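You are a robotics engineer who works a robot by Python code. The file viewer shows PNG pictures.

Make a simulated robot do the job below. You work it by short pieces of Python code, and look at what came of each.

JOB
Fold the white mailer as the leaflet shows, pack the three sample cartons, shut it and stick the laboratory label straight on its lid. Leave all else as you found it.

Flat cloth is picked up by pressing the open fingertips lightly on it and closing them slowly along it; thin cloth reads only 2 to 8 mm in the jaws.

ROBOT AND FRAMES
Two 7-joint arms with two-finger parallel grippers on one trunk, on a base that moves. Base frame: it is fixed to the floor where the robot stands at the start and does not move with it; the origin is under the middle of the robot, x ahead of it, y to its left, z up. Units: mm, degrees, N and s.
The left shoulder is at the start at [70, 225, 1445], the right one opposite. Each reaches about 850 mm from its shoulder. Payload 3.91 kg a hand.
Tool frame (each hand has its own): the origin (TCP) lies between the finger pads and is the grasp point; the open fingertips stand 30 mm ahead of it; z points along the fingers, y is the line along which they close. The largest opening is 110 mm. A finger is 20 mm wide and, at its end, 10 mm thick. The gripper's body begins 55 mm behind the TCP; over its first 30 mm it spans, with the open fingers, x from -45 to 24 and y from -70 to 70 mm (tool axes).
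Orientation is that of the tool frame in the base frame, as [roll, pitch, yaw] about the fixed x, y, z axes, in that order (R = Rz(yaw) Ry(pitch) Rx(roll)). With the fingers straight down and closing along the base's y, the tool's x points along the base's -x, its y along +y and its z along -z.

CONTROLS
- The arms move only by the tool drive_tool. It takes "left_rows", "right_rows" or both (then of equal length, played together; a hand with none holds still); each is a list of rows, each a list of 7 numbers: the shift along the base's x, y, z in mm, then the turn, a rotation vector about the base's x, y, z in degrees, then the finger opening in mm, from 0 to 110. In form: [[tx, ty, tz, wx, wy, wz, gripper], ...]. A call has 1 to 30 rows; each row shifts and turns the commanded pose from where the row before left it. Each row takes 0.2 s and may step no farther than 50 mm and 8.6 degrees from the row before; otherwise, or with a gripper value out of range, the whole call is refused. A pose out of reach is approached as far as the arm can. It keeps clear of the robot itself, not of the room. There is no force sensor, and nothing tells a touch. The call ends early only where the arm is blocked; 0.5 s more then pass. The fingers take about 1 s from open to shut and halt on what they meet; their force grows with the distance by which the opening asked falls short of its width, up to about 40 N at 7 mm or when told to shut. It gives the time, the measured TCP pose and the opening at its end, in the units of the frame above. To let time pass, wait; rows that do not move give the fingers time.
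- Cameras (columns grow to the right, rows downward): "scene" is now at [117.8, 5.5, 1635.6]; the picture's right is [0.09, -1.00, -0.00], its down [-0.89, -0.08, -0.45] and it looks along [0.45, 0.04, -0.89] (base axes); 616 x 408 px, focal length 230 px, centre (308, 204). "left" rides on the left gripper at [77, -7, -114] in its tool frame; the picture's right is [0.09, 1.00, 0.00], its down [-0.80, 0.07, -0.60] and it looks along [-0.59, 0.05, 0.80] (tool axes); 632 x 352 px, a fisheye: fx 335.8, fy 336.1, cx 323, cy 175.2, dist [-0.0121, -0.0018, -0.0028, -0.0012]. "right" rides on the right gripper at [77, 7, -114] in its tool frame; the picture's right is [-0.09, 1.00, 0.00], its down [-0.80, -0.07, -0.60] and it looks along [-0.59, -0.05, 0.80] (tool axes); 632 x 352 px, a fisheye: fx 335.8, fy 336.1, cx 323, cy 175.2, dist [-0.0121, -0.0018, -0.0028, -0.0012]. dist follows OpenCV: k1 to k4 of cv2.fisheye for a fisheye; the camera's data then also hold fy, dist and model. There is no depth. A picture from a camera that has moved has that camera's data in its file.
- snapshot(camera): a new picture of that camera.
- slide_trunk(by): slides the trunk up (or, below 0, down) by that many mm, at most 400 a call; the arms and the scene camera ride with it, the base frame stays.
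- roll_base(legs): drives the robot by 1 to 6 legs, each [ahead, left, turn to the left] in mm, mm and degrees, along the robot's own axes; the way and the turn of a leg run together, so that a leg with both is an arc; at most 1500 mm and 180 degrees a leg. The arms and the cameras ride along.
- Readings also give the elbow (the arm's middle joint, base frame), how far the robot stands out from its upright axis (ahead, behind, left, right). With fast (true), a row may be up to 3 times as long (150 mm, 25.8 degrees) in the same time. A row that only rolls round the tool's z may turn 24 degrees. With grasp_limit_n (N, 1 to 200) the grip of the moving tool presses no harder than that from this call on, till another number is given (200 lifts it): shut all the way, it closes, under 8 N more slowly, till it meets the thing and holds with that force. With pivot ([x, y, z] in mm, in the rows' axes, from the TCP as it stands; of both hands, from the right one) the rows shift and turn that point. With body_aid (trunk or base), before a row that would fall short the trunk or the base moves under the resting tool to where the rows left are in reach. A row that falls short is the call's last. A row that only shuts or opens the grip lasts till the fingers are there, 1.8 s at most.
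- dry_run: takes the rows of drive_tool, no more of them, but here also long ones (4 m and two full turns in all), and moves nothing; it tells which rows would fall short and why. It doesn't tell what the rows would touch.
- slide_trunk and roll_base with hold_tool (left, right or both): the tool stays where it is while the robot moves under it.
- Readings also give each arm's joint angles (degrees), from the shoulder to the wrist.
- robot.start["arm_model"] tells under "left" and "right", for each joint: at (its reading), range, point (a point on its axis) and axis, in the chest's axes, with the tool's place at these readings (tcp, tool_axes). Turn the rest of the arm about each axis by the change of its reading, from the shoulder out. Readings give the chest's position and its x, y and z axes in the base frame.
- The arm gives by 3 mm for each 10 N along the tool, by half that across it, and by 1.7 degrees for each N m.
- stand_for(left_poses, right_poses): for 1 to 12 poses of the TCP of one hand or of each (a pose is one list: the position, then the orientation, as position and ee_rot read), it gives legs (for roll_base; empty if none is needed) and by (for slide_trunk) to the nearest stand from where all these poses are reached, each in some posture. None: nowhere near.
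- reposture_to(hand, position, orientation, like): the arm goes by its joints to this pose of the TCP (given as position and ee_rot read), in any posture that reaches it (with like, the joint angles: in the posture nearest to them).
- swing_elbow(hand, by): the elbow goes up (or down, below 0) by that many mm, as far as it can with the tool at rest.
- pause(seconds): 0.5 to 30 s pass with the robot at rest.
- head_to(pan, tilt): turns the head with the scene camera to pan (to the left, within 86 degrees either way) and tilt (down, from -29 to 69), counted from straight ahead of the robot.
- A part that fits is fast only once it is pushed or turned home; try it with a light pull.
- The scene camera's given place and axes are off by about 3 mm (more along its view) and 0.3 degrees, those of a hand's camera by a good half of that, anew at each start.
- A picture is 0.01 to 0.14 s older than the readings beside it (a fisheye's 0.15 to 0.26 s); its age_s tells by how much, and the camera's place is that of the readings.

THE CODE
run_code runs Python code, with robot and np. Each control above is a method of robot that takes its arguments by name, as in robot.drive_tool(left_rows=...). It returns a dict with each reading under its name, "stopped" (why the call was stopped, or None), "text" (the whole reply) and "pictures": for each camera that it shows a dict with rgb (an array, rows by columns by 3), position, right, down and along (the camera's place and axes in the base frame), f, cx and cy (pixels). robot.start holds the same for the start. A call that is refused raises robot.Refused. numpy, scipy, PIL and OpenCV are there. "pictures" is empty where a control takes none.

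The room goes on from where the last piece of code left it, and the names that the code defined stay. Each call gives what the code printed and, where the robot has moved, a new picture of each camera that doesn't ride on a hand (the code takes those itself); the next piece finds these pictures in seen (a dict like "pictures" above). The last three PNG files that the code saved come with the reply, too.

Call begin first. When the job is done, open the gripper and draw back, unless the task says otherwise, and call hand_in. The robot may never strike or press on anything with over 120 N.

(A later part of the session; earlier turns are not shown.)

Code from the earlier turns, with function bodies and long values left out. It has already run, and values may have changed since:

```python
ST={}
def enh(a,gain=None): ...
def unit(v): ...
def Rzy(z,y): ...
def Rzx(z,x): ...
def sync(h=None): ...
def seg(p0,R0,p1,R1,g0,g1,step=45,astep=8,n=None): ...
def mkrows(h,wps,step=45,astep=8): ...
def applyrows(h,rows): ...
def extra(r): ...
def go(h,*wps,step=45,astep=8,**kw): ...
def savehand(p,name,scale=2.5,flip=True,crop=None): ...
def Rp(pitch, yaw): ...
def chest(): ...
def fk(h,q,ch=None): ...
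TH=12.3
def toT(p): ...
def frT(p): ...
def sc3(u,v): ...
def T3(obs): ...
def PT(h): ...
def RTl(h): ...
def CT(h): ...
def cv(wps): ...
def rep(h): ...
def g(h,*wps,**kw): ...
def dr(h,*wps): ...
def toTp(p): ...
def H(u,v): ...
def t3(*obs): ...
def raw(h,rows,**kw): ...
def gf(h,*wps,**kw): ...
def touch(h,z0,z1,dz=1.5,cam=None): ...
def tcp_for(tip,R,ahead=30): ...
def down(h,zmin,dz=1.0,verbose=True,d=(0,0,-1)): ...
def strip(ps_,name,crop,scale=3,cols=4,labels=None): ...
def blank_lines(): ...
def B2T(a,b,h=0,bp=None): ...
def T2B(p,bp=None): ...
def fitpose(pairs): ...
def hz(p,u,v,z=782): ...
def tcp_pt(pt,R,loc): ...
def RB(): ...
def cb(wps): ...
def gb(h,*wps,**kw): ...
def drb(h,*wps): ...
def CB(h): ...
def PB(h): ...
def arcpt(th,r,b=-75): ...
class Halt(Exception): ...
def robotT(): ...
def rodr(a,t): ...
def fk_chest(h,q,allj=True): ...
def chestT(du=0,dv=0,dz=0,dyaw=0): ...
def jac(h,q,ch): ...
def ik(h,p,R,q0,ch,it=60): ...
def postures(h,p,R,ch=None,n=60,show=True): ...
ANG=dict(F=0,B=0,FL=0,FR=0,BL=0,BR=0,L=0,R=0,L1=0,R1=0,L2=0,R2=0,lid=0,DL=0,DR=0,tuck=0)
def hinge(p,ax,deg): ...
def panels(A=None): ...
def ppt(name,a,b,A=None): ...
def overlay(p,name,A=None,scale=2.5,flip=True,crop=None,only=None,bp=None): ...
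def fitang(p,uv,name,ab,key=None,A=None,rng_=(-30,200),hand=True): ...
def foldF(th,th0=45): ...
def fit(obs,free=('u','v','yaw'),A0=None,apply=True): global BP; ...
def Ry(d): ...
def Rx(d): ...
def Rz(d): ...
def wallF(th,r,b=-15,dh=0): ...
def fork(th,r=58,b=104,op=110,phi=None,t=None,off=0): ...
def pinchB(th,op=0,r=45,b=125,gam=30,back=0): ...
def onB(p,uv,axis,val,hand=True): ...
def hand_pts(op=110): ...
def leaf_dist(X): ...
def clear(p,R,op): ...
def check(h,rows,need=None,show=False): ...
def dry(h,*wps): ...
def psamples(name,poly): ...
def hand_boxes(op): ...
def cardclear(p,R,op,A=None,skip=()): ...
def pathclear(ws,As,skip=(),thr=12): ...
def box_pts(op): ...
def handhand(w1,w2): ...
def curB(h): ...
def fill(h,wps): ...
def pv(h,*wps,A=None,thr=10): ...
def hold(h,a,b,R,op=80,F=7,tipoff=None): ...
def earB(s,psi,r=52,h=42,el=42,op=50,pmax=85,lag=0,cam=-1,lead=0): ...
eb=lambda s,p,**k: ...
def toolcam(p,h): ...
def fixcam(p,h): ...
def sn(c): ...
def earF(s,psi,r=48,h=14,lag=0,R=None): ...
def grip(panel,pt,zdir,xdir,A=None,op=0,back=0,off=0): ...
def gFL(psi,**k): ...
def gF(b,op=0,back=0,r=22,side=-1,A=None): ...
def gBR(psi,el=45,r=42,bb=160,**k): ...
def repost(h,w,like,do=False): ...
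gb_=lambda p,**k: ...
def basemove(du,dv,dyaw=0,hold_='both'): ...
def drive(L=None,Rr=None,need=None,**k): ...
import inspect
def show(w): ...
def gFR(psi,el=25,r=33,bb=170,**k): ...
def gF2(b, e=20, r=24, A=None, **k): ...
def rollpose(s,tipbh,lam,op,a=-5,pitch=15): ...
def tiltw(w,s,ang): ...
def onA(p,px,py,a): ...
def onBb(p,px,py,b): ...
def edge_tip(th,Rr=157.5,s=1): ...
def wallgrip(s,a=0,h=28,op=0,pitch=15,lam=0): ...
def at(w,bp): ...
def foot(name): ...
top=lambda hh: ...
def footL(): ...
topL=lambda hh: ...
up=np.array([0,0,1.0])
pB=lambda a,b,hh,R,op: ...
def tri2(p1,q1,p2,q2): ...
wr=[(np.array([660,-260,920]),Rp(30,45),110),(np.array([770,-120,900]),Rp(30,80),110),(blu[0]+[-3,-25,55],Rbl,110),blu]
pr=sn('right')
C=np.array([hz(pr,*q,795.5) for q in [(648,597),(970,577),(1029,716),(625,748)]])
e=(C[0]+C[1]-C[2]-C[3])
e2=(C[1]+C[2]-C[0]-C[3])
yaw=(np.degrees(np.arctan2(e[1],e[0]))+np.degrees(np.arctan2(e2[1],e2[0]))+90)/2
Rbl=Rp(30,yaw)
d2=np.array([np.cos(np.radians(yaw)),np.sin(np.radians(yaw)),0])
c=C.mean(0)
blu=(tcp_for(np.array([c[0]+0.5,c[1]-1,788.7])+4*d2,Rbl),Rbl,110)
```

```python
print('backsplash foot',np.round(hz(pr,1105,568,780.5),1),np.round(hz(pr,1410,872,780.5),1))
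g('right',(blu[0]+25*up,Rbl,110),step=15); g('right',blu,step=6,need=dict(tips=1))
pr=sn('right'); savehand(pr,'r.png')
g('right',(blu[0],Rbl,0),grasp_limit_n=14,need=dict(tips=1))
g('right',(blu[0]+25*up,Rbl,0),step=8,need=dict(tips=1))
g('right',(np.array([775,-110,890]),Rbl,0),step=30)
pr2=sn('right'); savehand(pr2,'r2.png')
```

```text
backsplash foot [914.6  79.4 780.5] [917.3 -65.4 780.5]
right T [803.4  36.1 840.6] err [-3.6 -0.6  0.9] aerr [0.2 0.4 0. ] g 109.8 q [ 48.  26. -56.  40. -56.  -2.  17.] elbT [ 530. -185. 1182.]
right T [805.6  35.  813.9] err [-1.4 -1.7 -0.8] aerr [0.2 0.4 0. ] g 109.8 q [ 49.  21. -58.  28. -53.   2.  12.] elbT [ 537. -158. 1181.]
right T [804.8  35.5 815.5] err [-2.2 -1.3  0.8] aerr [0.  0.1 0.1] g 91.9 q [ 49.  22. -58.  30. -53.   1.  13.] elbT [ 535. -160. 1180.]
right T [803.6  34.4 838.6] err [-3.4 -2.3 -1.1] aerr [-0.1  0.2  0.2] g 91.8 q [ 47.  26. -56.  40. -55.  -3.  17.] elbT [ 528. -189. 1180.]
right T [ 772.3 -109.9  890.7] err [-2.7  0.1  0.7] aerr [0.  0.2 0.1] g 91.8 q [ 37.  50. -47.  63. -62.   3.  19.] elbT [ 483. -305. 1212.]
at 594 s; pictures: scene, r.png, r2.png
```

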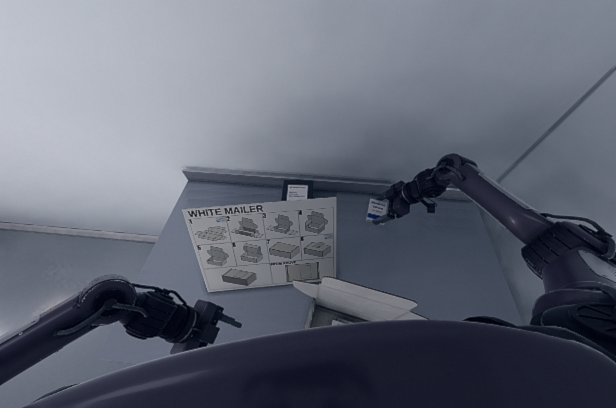

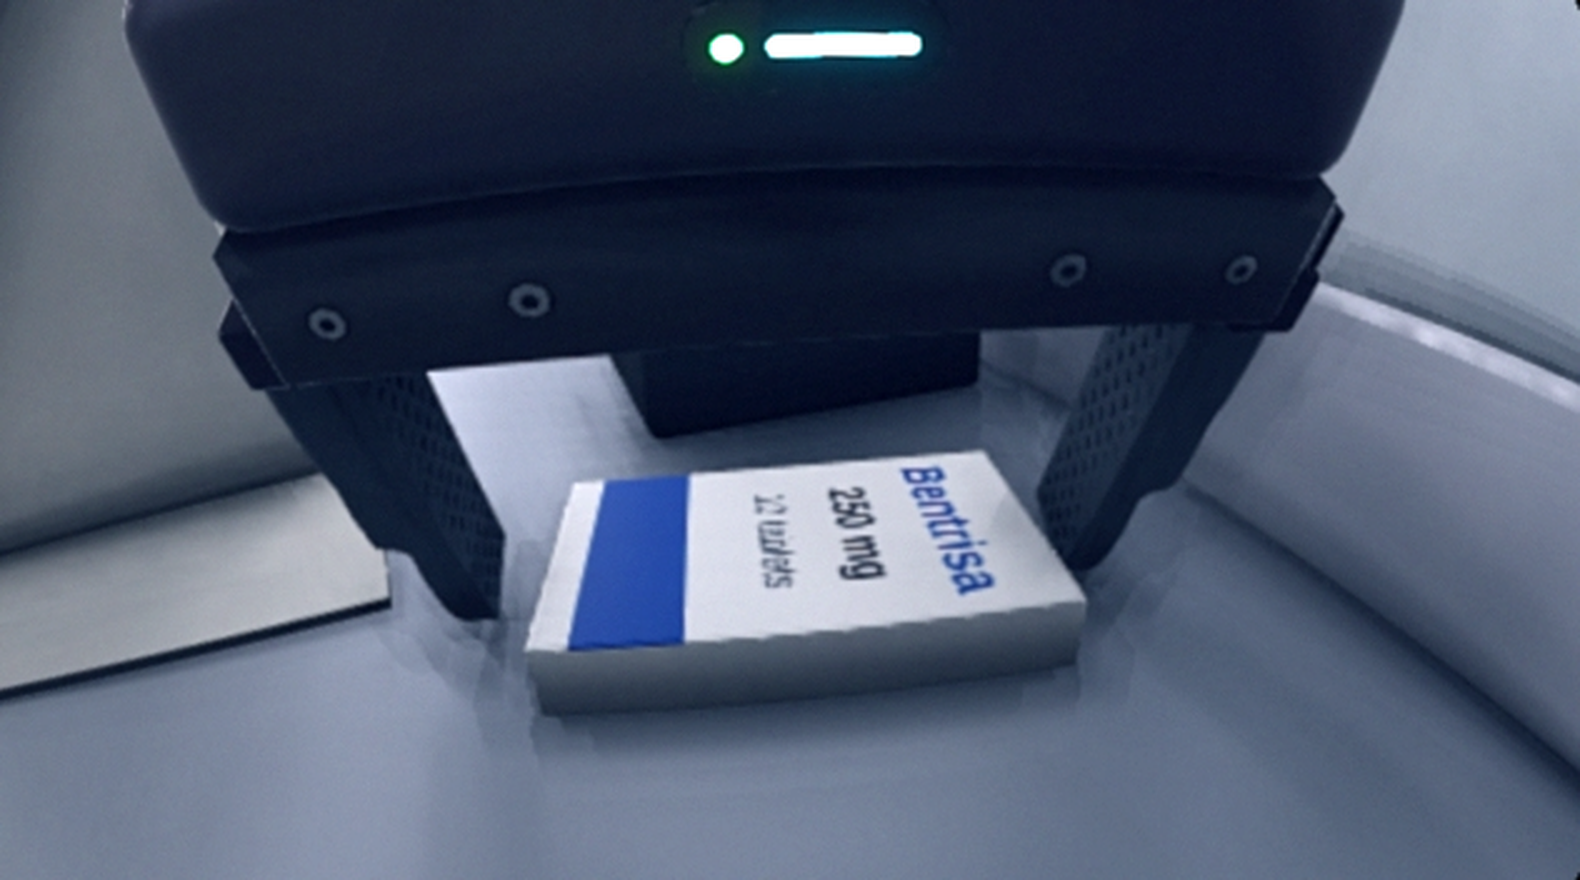

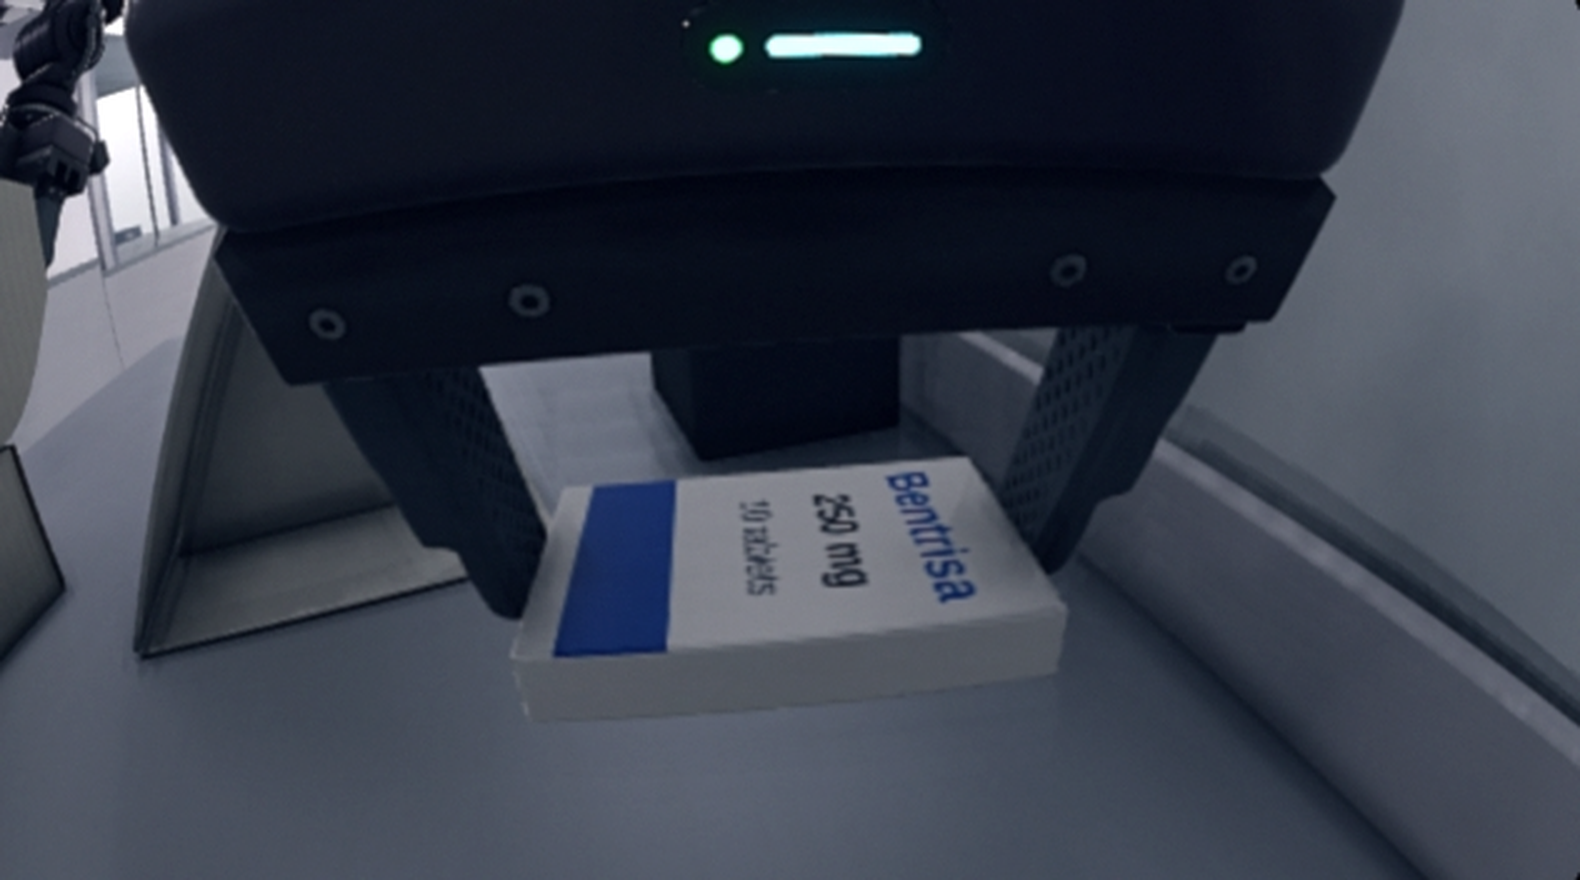

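```python
wr=[(np.array([660,-260,920]),Rp(30,45),0),(np.array([520,-330,930]),Rp(30,10),0)]
dr('right',*wr); g('right',*wr,step=35)
rt=robotT(); basemove(-25-rt[0],66-rt[1],0,hold_='both')
basemove(0,0,-10-(ST['robot x, y, heading'][2]-TH),hold_='both')
```

```text
right {'wall': 178, 'back': 113, 'leaf': 166, 'table': 151, 'tips': 86}
every row is in reach 
right T [ 519.  -329.2  931.8] err [-1.   0.8  1.8] aerr [ 0.2  0.3 -0.2] g 91.8 q [-15. 111. -73. 120.  29. -13.  95.] elbT [ 398. -395. 1445.]
[] [-27.3  64.6   0. ] 14.6
left T [325.3 299.9 928.7] err [ 5.3 -0.1 -1.3] aerr [-0.2 -0.1  0.2] g 60.4 q [ 33.  42. -46.  91. -84.  -9.   6.] elbT [  70.  520. 1170.]
right T [ 518.3 -328.6  932. ] err [-1.7  1.4  2. ] aerr [ 0.2  0.1 -0.1] g 91.8 q [ -2.  92. -41.  97. -17.  -7.  98.] elbT [ 192. -423. 1359.]
[] [-25.6  67.8   0. ] -10.0
left T [324.9 300.5 928.5] err [ 4.9  0.5 -1.5] aerr [-0.2 -0.1  0.1] g 60.4 q [ -8.  84. -29. 114. -47.   9.  18.] elbT [ 146.  569. 1317.]
right T [ 518.8 -328.   931.4] err [-1.2  2.   1.4] aerr [ 0.4  0.4 -0.2] g 91.8 q [ 35.  47. -42.  77. -50. -25.  66.] elbT [ 101. -397. 1192.]
at 606 s; pictures: scene
```

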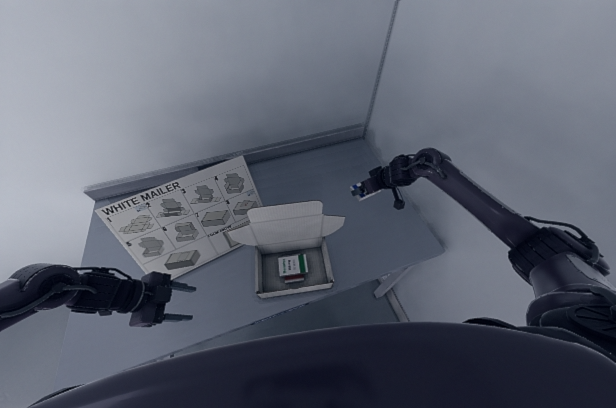

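```python
Rb3=Rp(30,0)
plan=[(np.array([400,-330,925]),Rp(30,-5),0),(np.array([320,-240,930]),Rp(30,-10),0),pB(-20,-100,120,Rb3,0),pB(-10,2,112,Rb3,0),pB(6,3,75,Rb3,0),pB(11,3,52,Rb3,0)]
dr('right',*plan); ws=[(T2B(w[0]),RB().inv()*w[1],95) for w in plan]; pathclear(fill('right',ws),[None]*200,thr=30)
g('right',*plan[:4]); g('right',*plan[4:],step=20)
g('right',pB(11,3,40,Rb3,0),step=4)
w=pB(11,3,40,Rb3,110); g('right',w,w,grasp_limit_n=200)
g('right',pB(5,3,75,Rb3,110),pB(-10,0,115,Rb3,110),pB(-30,-20,130,Rp(15,0),110),step=25)
robot.pause(seconds=0.5); pr=sn('right'); overlay(pr,'r.png')
```

```text
right {'wall': 184, 'back': 431, 'leaf': 161, 'table': 117, 'tips': 50}
every row is in reach 
{}
right T [338.5   3.5 922. ] err [-2.2  1.2  1. ] aerr [ 0.5  0.3 -0.4] g 91.8 q [ 24.  28. -77. 111.  -6. -82.  85.] elbT [  98. -312. 1116.]
right T [359.3   2.  861.5] err [-2.3  2.4  0.5] aerr [ 0.6  0.3 -0.3] g 91.8 q [ 29.  26. -83.  99.  -6. -73.  90.] elbT [ 117. -299. 1116.]
right T [358.5   0.4 851.8] err [-3.1  0.8  2.8] aerr [ 0.6  0.3 -0.3] g 91.8 q [ 29.  25. -85.  97.  -5. -72.  90.] elbT [ 121. -299. 1118.]
right T [358.3   0.3 851.5] err [-3.3  0.6  2.5] aerr [ 0.5  0.3 -0.4] g 110.0 q [ 29.  25. -85.  97.  -5. -72.  90.] elbT [ 121. -299. 1118.]
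right T [321.1 -13.6 943.3] err [-3.3  3.5  1.3] aerr [ 0.3  0.6 -0.4] g 110.0 q [ -2.  14. -42. 115. -19. -93.  63.] elbT [  -4. -228. 1066.]
at 615 s; pictures: scene, r.png
```

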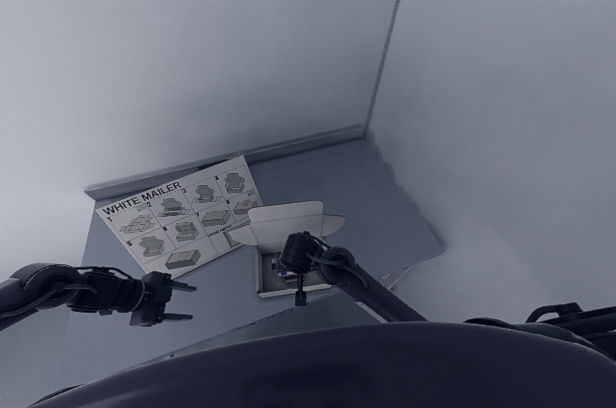

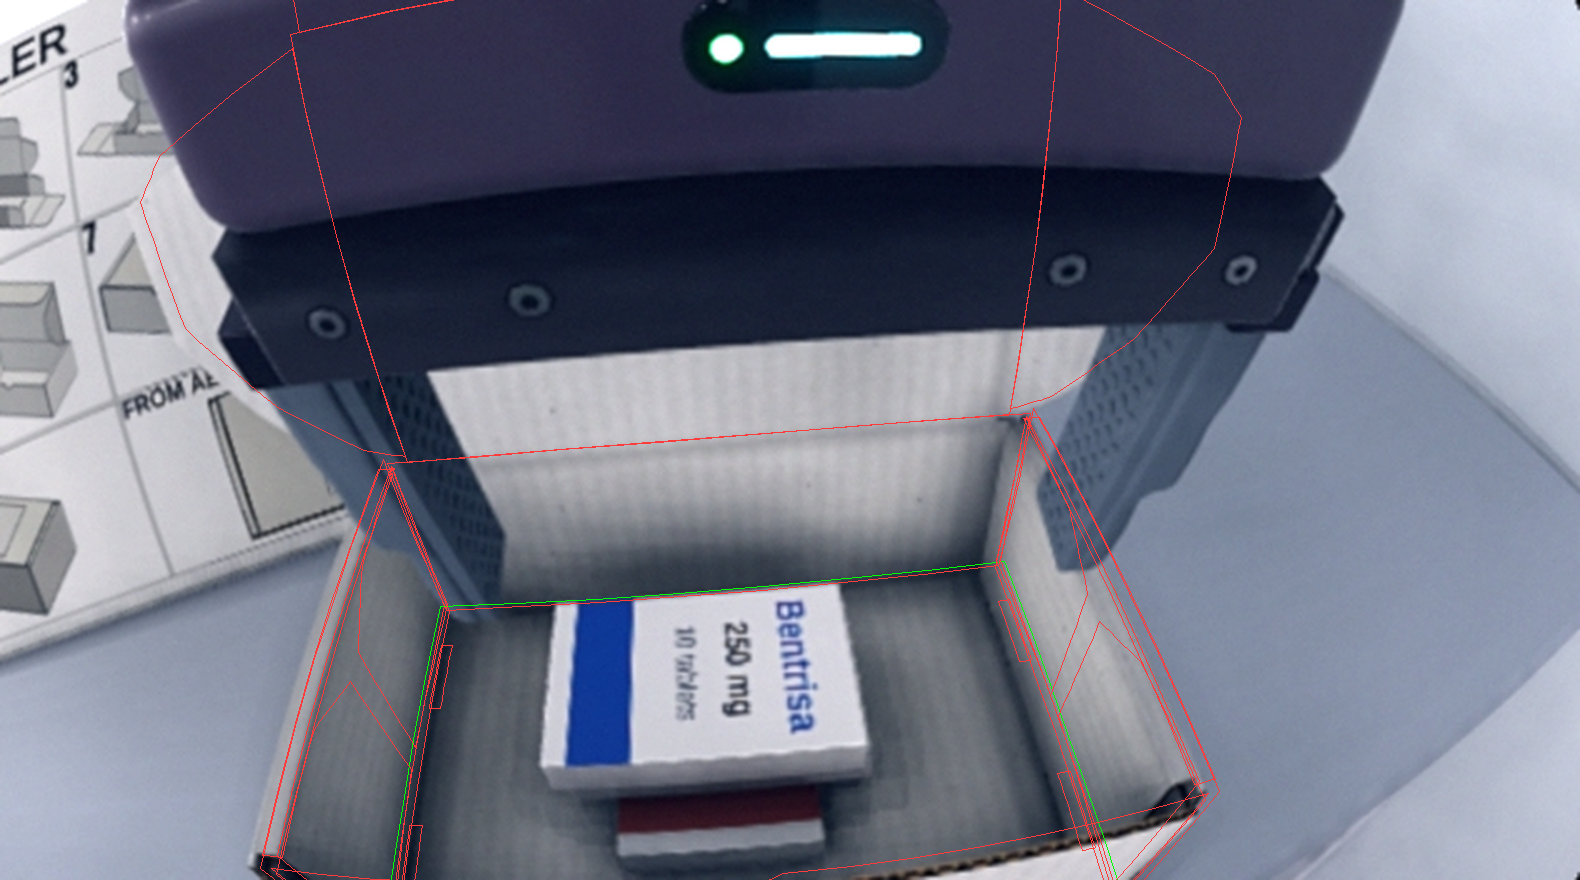

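```python
def gD(s,psi,el=40,aa=228,bb=138,**k):
    e=np.radians(el); n='DL' if s>0 else 'DR'
    return grip(n,(aa,s*bb),[-np.sin(e),-s*np.cos(e),0],[-np.cos(e),s*np.sin(e),0],{n:psi},**k)
ANG['B']=90; ANG['F']=87
holders={'wall':wallgrip(1,a=-20),'wall30':wallgrip(1,a=20,pitch=-10),'front':gF2(55,e=-40,r=42)}
for k,hh in holders.items(): pathclear([hh],[None],thr=8)
for el in (30,40,50):
    ps_=list(range(0,141,10)); ws=[gD(-1,p,el) for p in ps_]
    print(el,{k:min(round(handhand(w,hh)) for w in ws) for k,hh in holders.items()}); pathclear(ws,[dict(DR=p) for p in ps_],thr=20)
```

```text
{('f+', 'FL'): (-3, 0), ('f-', 'FL'): (0, 0), ('f+', 'L'): (-5, 0), ('f-', 'L'): (2, 0), ('f+', 'L1'): (-5, 0), ('f-', 'L1'): (-4, 0), ('f+', 'L2'): (2, 0), ('f-', 'L2'): (-4, 0)}
{('body', 'lid'): (-17, 0), ('body', 'tuck'): (-37, 0), ('f+', 'BL'): (-3, 0), ('f-', 'BL'): (0, 0), ('f+', 'L'): (-5, 0), ('f-', 'L'): (2, 0), ('f+', 'L1'): (-5, 0), ('f-', 'L1'): (-4, 0), ('f+', 'L2'): (2, 0), ('f-', 'L2'): (-4, 0), ('body', 'DL'): (-17, 0)}
{('f+', 'F'): (-1, 0), ('f-', 'F'): (-1, 0), ('f+', 'L1'): (7, 0), ('f+', 'L2'): (7, 0)}
30 {'wall': -37, 'wall30': -8, 'front': -3}
{('f+', 'DR'): (-1, 14), ('f-', 'DR'): (-1, 14), ('f+', 'lid'): (10, 14), ('f-', 'lid'): (17, 14), ('body', 'lid'): (7, 14), ('body', 'tuck'): (9, 14)}
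40 {'wall': -27, 'wall30': -2, 'front': 21}
{('f+', 'DR'): (-1, 14), ('f-', 'DR'): (-1, 14), ('f+', 'lid'): (9, 14), ('f-', 'lid'): (16, 14), ('body', 'lid'): (0, 14), ('body', 'tuck'): (0, 14)}
50 {'wall': -23, 'wall30': 9, 'front': 48}
{('f+', 'DR'): (-1, 14), ('f-', 'DR'): (-1, 14), ('f+', 'lid'): (8, 14), ('f-', 'lid'): (16, 14), ('body', 'lid'): (-2, 14), ('body', 'tuck'): (-6, 14)}
at 615 s; pictures: none, as the robot has not moved
```

```python
def stop(s,gap=0,lean=50,a=-12,h=42,op=84):
    R=Rp(lean,-90*s); return (tcp_pt(np.array([a,s*(117+gap),h],float),R,[-10,0,30]),R,op)
sL=stop(1)
pv('left',stop(1,gap=50,h=70),stop(1,gap=15),sL)
el=40; ps_=list(range(0,139,6)); ws=[gD(-1,p,el) for p in ps_]
print(min(round(handhand(w,sL)) for w in ws))
d0=gD(-1,0,el,op=40); d00=gD(-1,0,el,op=40,back=60); show(d0); show(d00)
pre=[(np.array([-40,-150,170]),Rp(30,30),40),(np.array([10,-250,220]),Rp(45,70),40),d00,d0]
pv('right',*pre); drb('right',*pre,*[gD(-1,p,el) for p in range(0,137,17)])
```

```text
{('f-', 'FL'): (3, 11), ('f+', 'BL'): (3, 11), ('f+', 'L'): (0, 11), ('f-', 'L'): (0, 11), ('f+', 'L2'): (7, 11), ('f-', 'L2'): (7, 11)}
hand-hand 113
left {'wall': 695, 'back': 452, 'leaf': 62, 'table': 44, 'tips': 30}
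every row is in reach 
101
[  74.8 -161.   171.8] x [ 0.  -0.6 -0.8] y [-1.  0.  0.] z [ 0.   0.8 -0.6] 40
[  74.8 -206.9  210.4] x [ 0.  -0.6 -0.8] y [-1.  0.  0.] z [ 0.   0.8 -0.6] 40
{}
hand-hand 250
right {'wall': 170, 'back': 458, 'leaf': 241, 'table': 162, 'tips': 133}
every row is in reach 
right {'wall': 170, 'back': 458, 'leaf': 201, 'table': 162, 'tips': 133}
every row is in reach
at 615 s; pictures: scene
```

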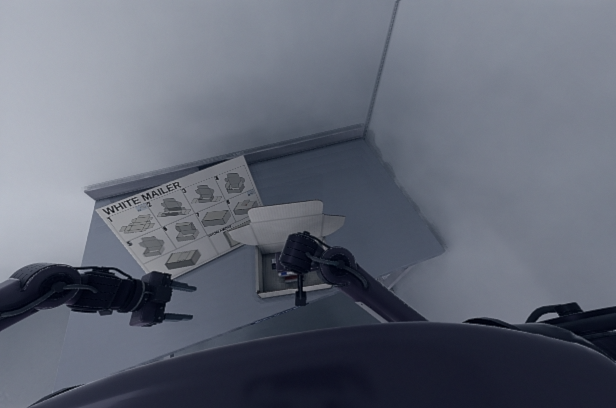

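```python
gb('right',pre[0]); robot.pause(seconds=0.5); pA=sn('right'); overlay(pA,'r.png')
gb('right',pre[1],d00); robot.pause(seconds=0.5); pB_=sn('right'); overlay(pB_,'r2.png')
gb('left',stop(1,gap=50,h=70),stop(1,gap=12)); robot.pause(seconds=0.5); pl=sn('left'); overlay(pl,'l.png')
```

```text
right T [ 295.3 -145.9  957.4] err [-4.3 -1.1  4.4] aerr [0.2 0.2 0.1] g 39.8 q [-28.  11.   3. 130. -55. -61.  32.] elbT [-129. -203. 1093.]
right T [ 400.3 -219.8  995.1] err [-2.5  1.   1.7] aerr [ 0.   0.6 -0.1] g 39.8 q [ 28.  48. -28.  82. -82.  12.  10.] elbT [  78. -400. 1184.]
left T [383.4 154.9 836. ] err [ 2.7  0.8 -0.6] aerr [-0.2 -0.3 -0. ] g 84.3 q [ 14.  44. -42.  78. -59.  12.  -1.] elbT [ 186.  461. 1149.]
at 623 s; pictures: scene, r.png, r2.png, l.png
```

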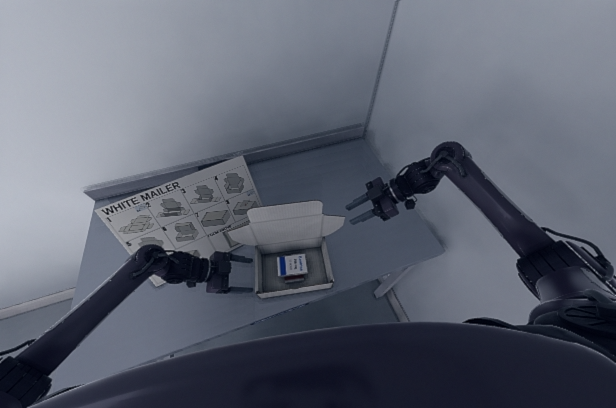

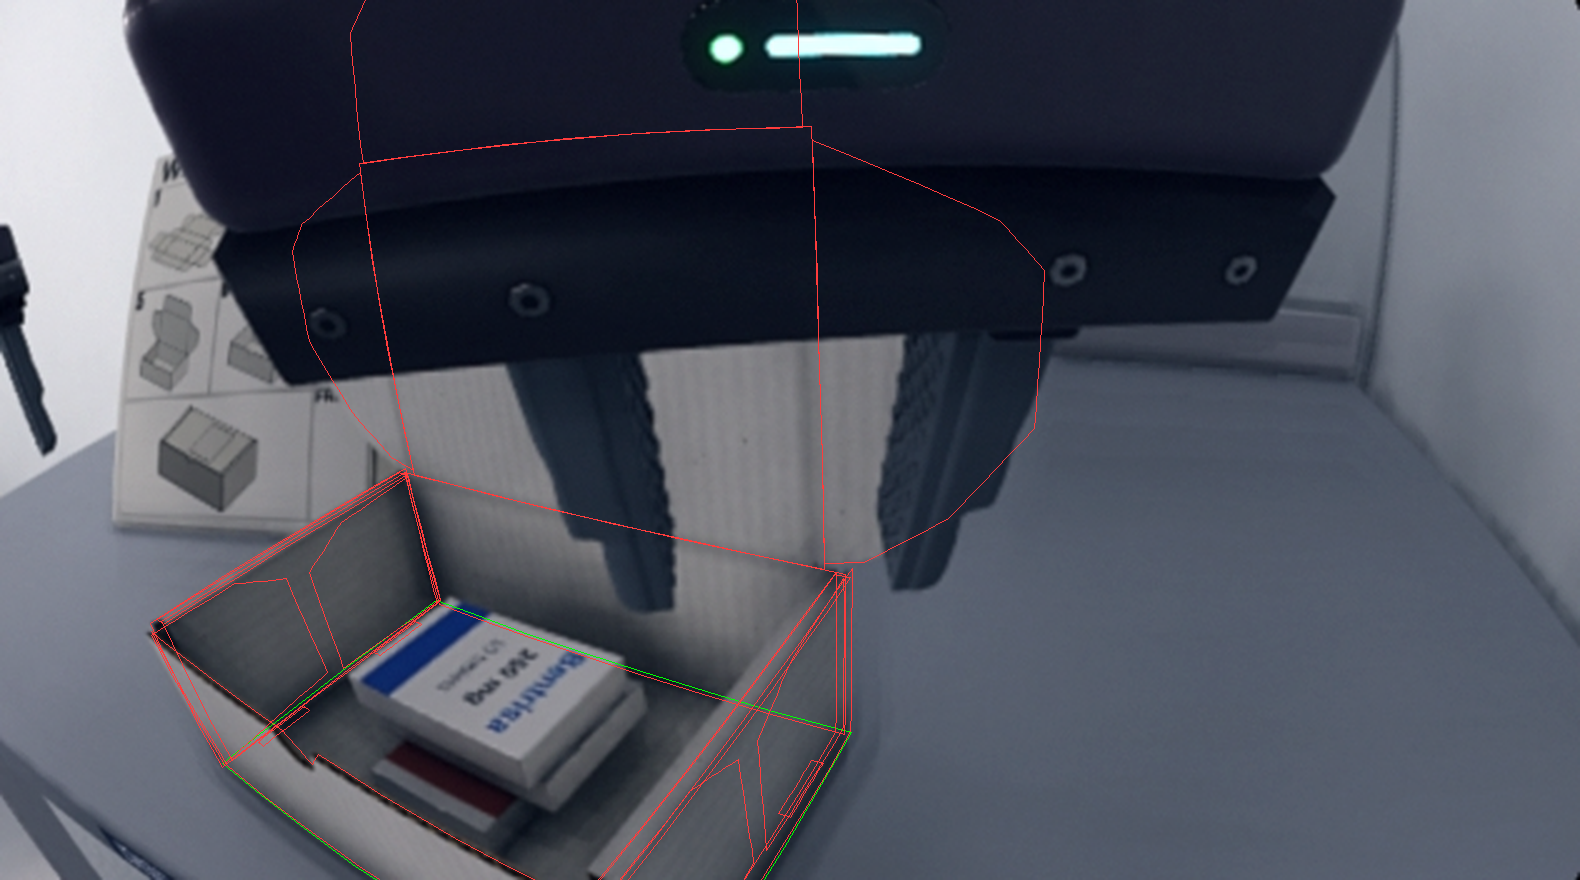

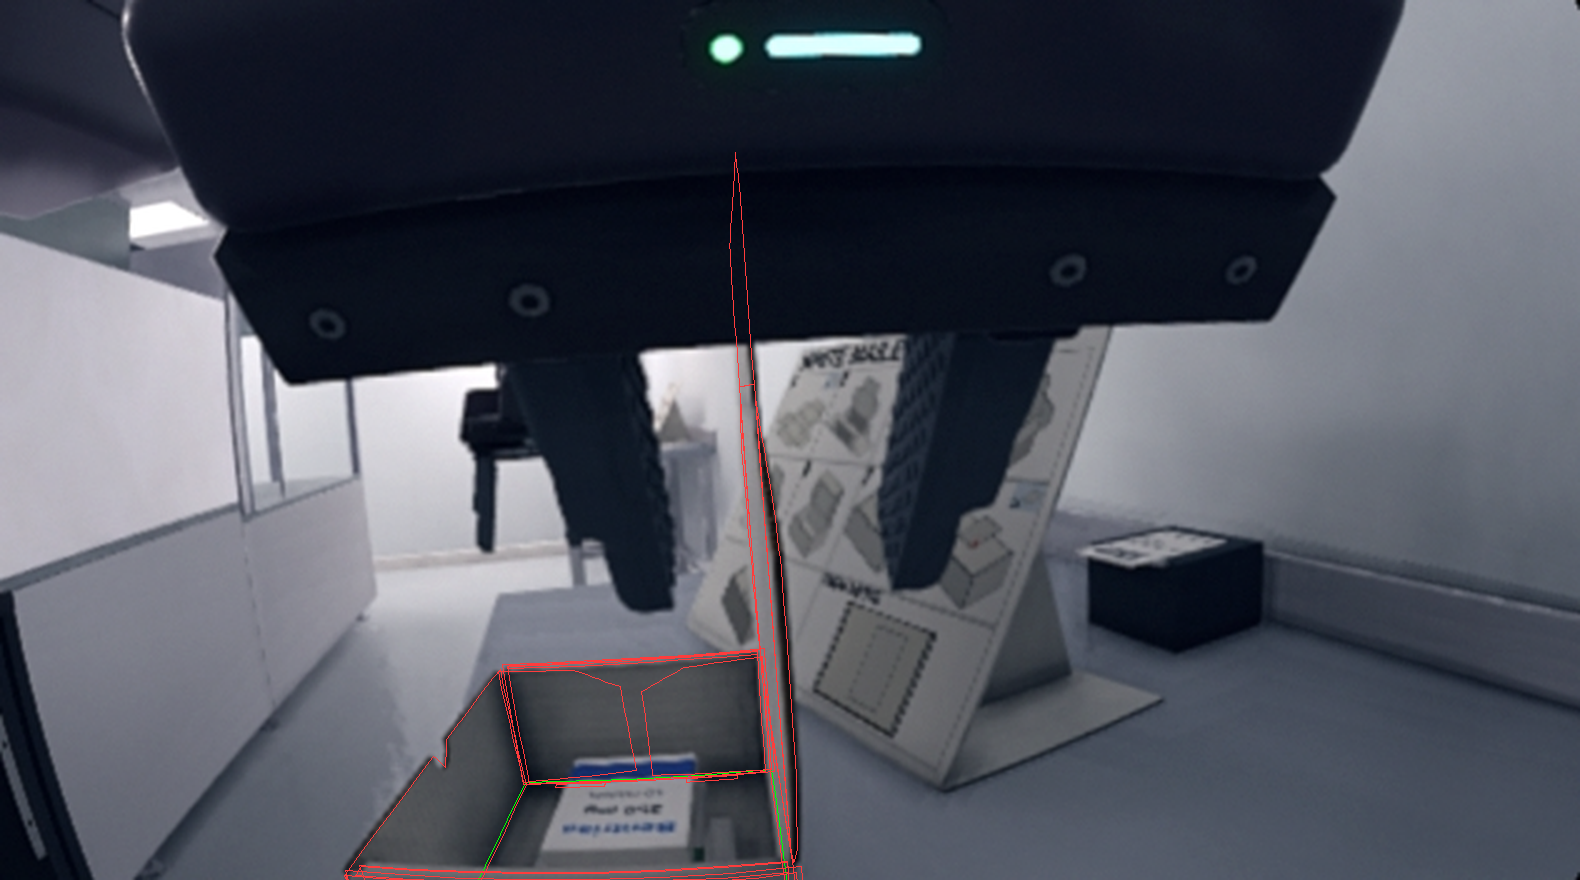

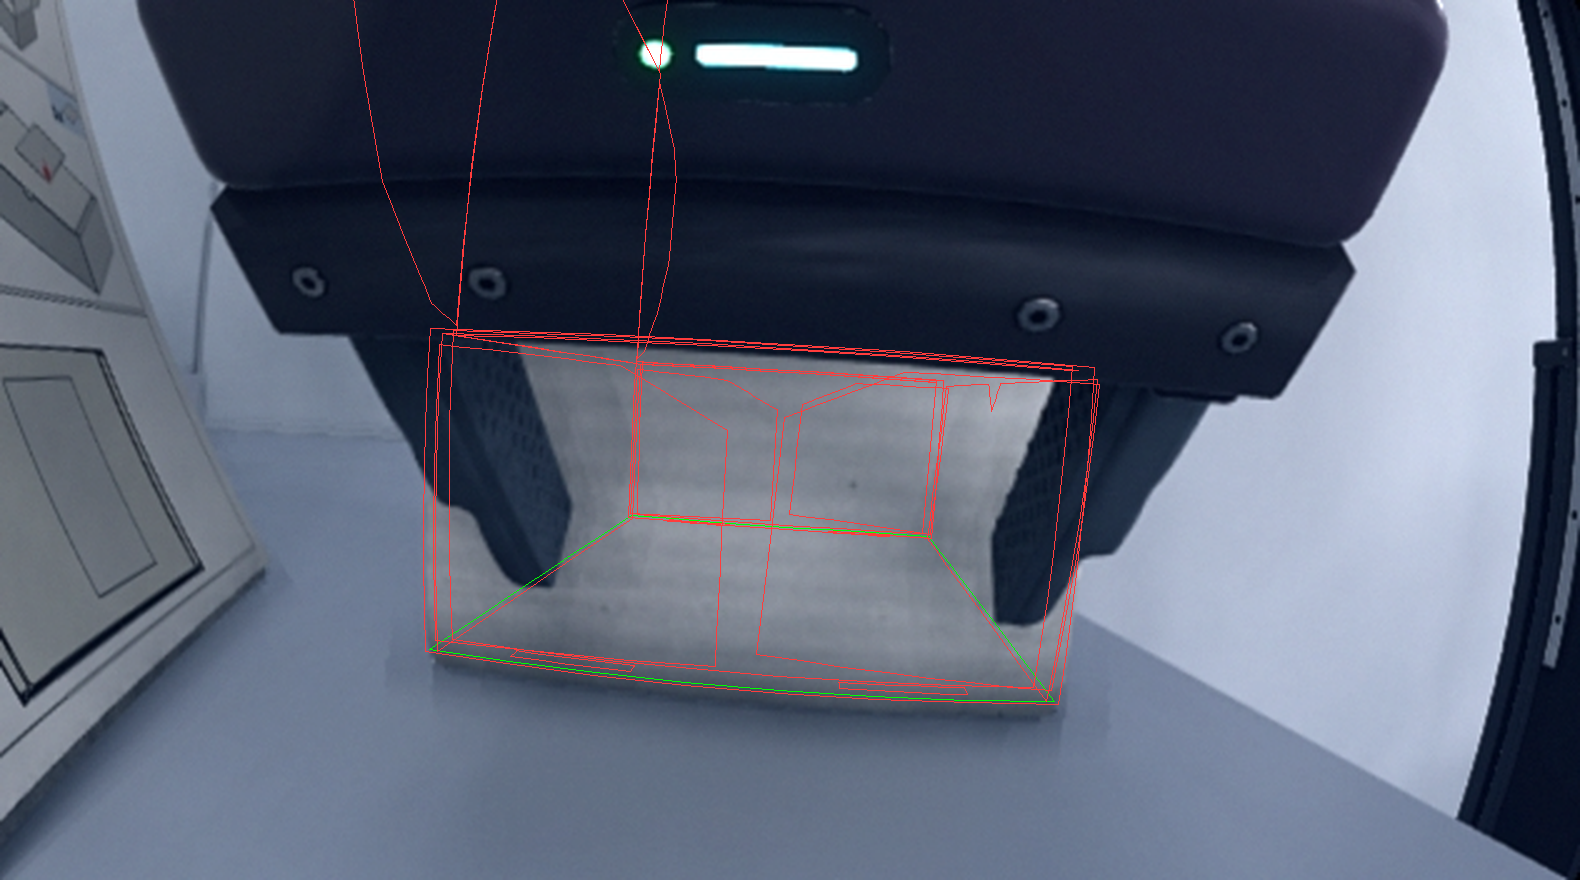

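```python
savehand(pA,'r.png')
print('crease',onA(pA,806,350,73.5),onA(pA,810,480,73.5),onA(pA,813,555,73.5))
print('wall top',[np.round(T2B(hz(pA,*q,783+79)),1) for q in [(590,868),(618,878),(700,728),(826,578),(842,585)]])
print('left wall top',[np.round(T2B(hz(pA,*q,783+79)),1) for q in [(150,622),(165,622)]])
```

```text
crease [  73.5 -100.7  155.4] [  73.5 -100.7  110.2] [  73.5 -101.    81. ]
wall top [array([ -70.1, -107.3,   79. ]), array([ -69.5, -114.7,   79. ]), array([ -16.6, -106.5,   79. ]), array([  64.4, -109.6,   79. ]), array([  62.3, -116.2,   79. ])]
left wall top [array([-76.8, 110.9,  79. ]), array([-72.4, 103.9,  79. ])]
at 623 s; pictures: r.png
```

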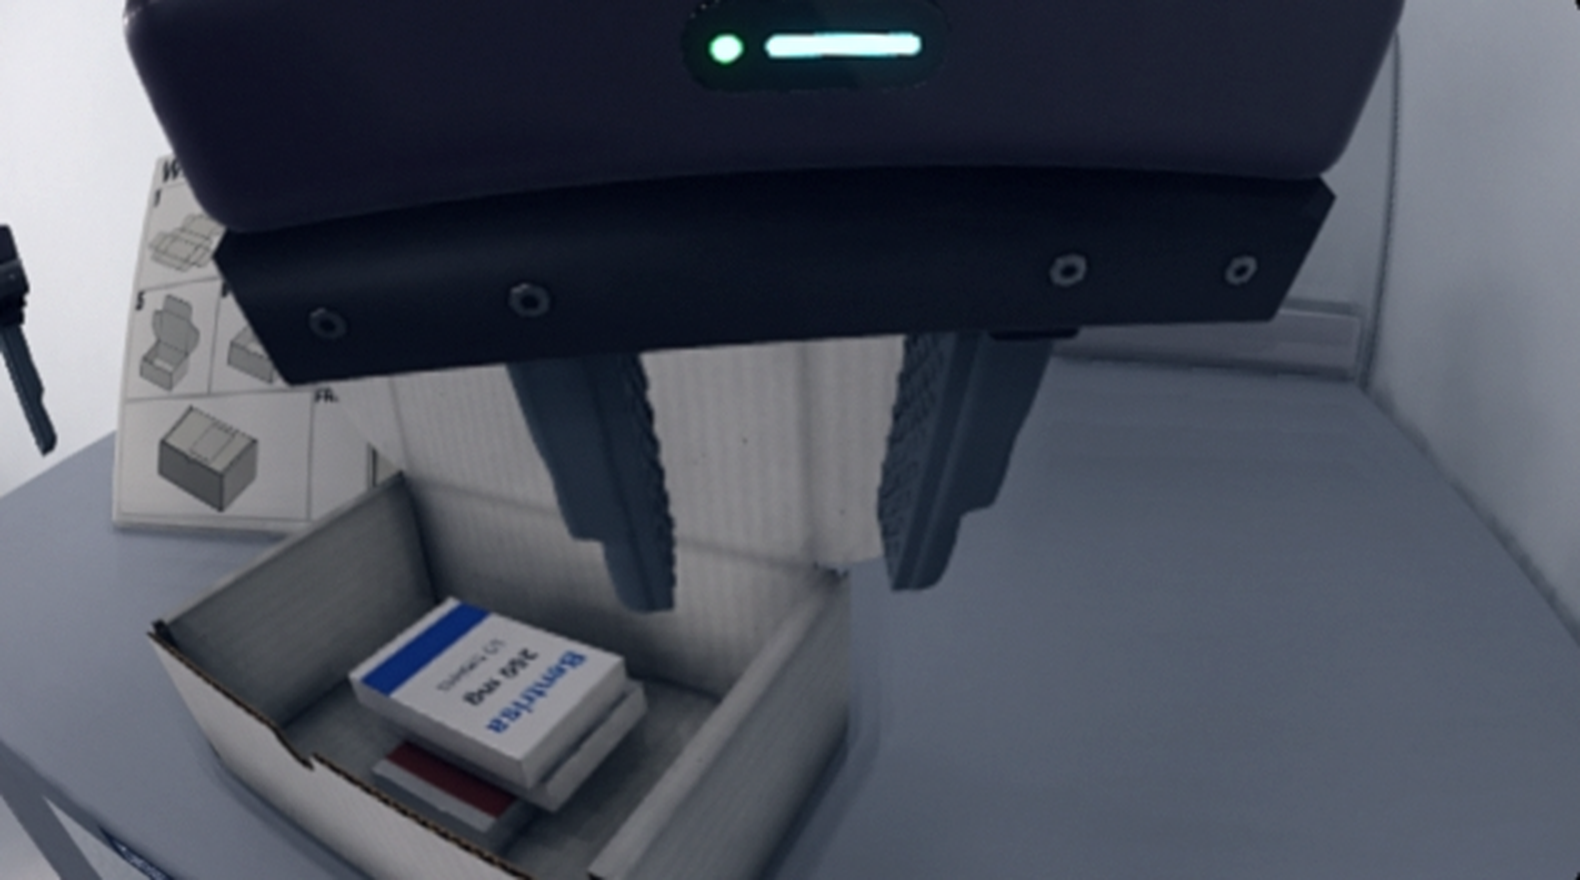

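```python
src=inspect.getsource(panels)
src=src.replace("[(151.5,-105),(300,-105),(300,105),(151.5,105)]","[(151.5,-102.5),(299,-102.5),(299,102.5),(151.5,102.5)]").replace("hinge([0,s*105,h]","hinge([0,s*102.5,h]")
src=src.replace("[(154,s*105),(158,s*120),(180,s*148),(215,s*173),(262,s*173),(275,s*160),(296,s*105)]","[(154,s*102.5),(158,s*118),(180,s*146),(213,s*171),(261,s*171),(294,s*102.5)]")
src=src.replace("hinge([300,0,h]","hinge([299,0,h]").replace("[(300,-102),(358,-102),(372,-88),(372,88),(358,102),(300,102)]","[(299,-100),(356,-100),(369,-86),(369,86),(356,100),(299,100)]")
PANELS_SRC=src; exec(src)
BP=[365,-2.7,-10]
gb('left',stop(1,gap=0.5),step=4)
gb('right',gD(-1,0,el,bb=135,op=40),step=20)
gb('right',gD(-1,0,el,bb=135,op=0))
gb('right',*[gD(-1,p,el,bb=135) for p in range(7,71,7)],step=20)
robot.pause(seconds=0.5); pr=sn('right'); overlay(pr,'r.png',dict(DR=70))
```

```text
left T [381.7 145.8 836.1] err [ 3.   1.8 -0.5] aerr [-0.2 -0.3 -0. ] g 84.3 q [ 14.  44. -42.  78. -58.  11.  -0.] elbT [ 188.  460. 1143.]
right T [ 411.7 -171.2  955.9] err [0.4 0.  1.1] aerr [-0.   0.4 -0.1] g 39.8 q [ 32.  47. -43.  82. -69.  13.  14.] elbT [  94. -393. 1185.]
right T [ 411.4 -169.2  956.8] err [0.2 2.  2. ] aerr [-0.   0.5 -0.2] g 2.1 q [ 32.  47. -43.  82. -69.  13.  14.] elbT [  92. -394. 1186.]
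right T [ 363.3 -126.2  956.3] err [-2.7  0.3  1.5] aerr [ 0.1  0.2 -0.5] g 2.1 q [-17.  41. -34. 123.   8. -41.  29.] elbT [ -80. -347. 1135.]
at 630 s; pictures: scene, r.png
```

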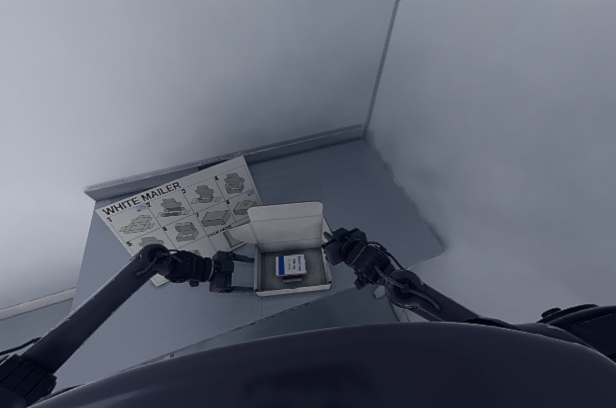

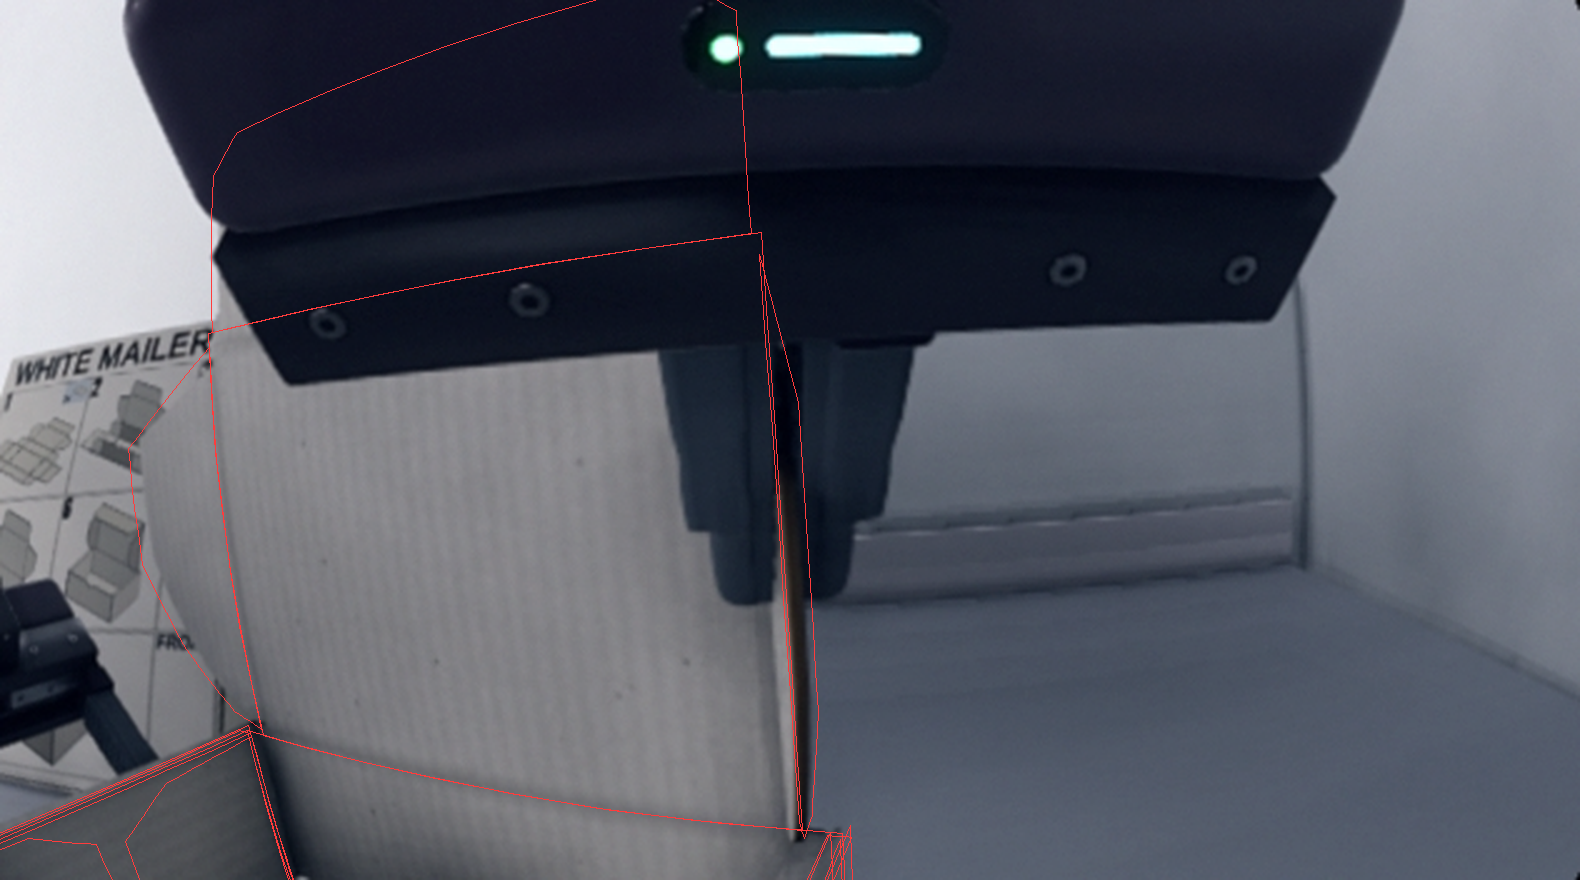

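```python
ws=[gD(-1,p,el,bb=135) for p in list(range(77,139,6))+[139]]
drb('right',*ws)
gb('right',*ws,step=20)
pr=sn('right'); overlay(pr,'r.png',dict(DR=139))
gb('right',*[gD(-1,p,el,bb=135) for p in (130,122,114,106,98,90)],gD(-1,89,el,bb=135),gD(-1,89,el,bb=135,op=30),step=20)
robot.pause(seconds=0.7); pr2=sn('right'); overlay(pr2,'r2.png',dict(DR=89))
```

```text
right {'wall': 396, 'back': 490, 'leaf': 194, 'table': 162, 'tips': 148}
every row is in reach 
right T [390.  -68.7 956.8] err [-1.7  0.5  2. ] aerr [-0.2 -0.5 -0.2] g 2.1 q [  50.   16. -104.   94.   34. -116.  102.] elbT [ 212. -271. 1170.]
right T [ 364.7 -106.8  956.4] err [-1.   1.3  1.6] aerr [ 0.4  0.2 -0.4] g 30.1 q [  74.   37. -136.  120.   28.  -76.   99.] elbT [ 209. -372. 1278.]
at 639 s; pictures: scene, r.png, r2.png
```

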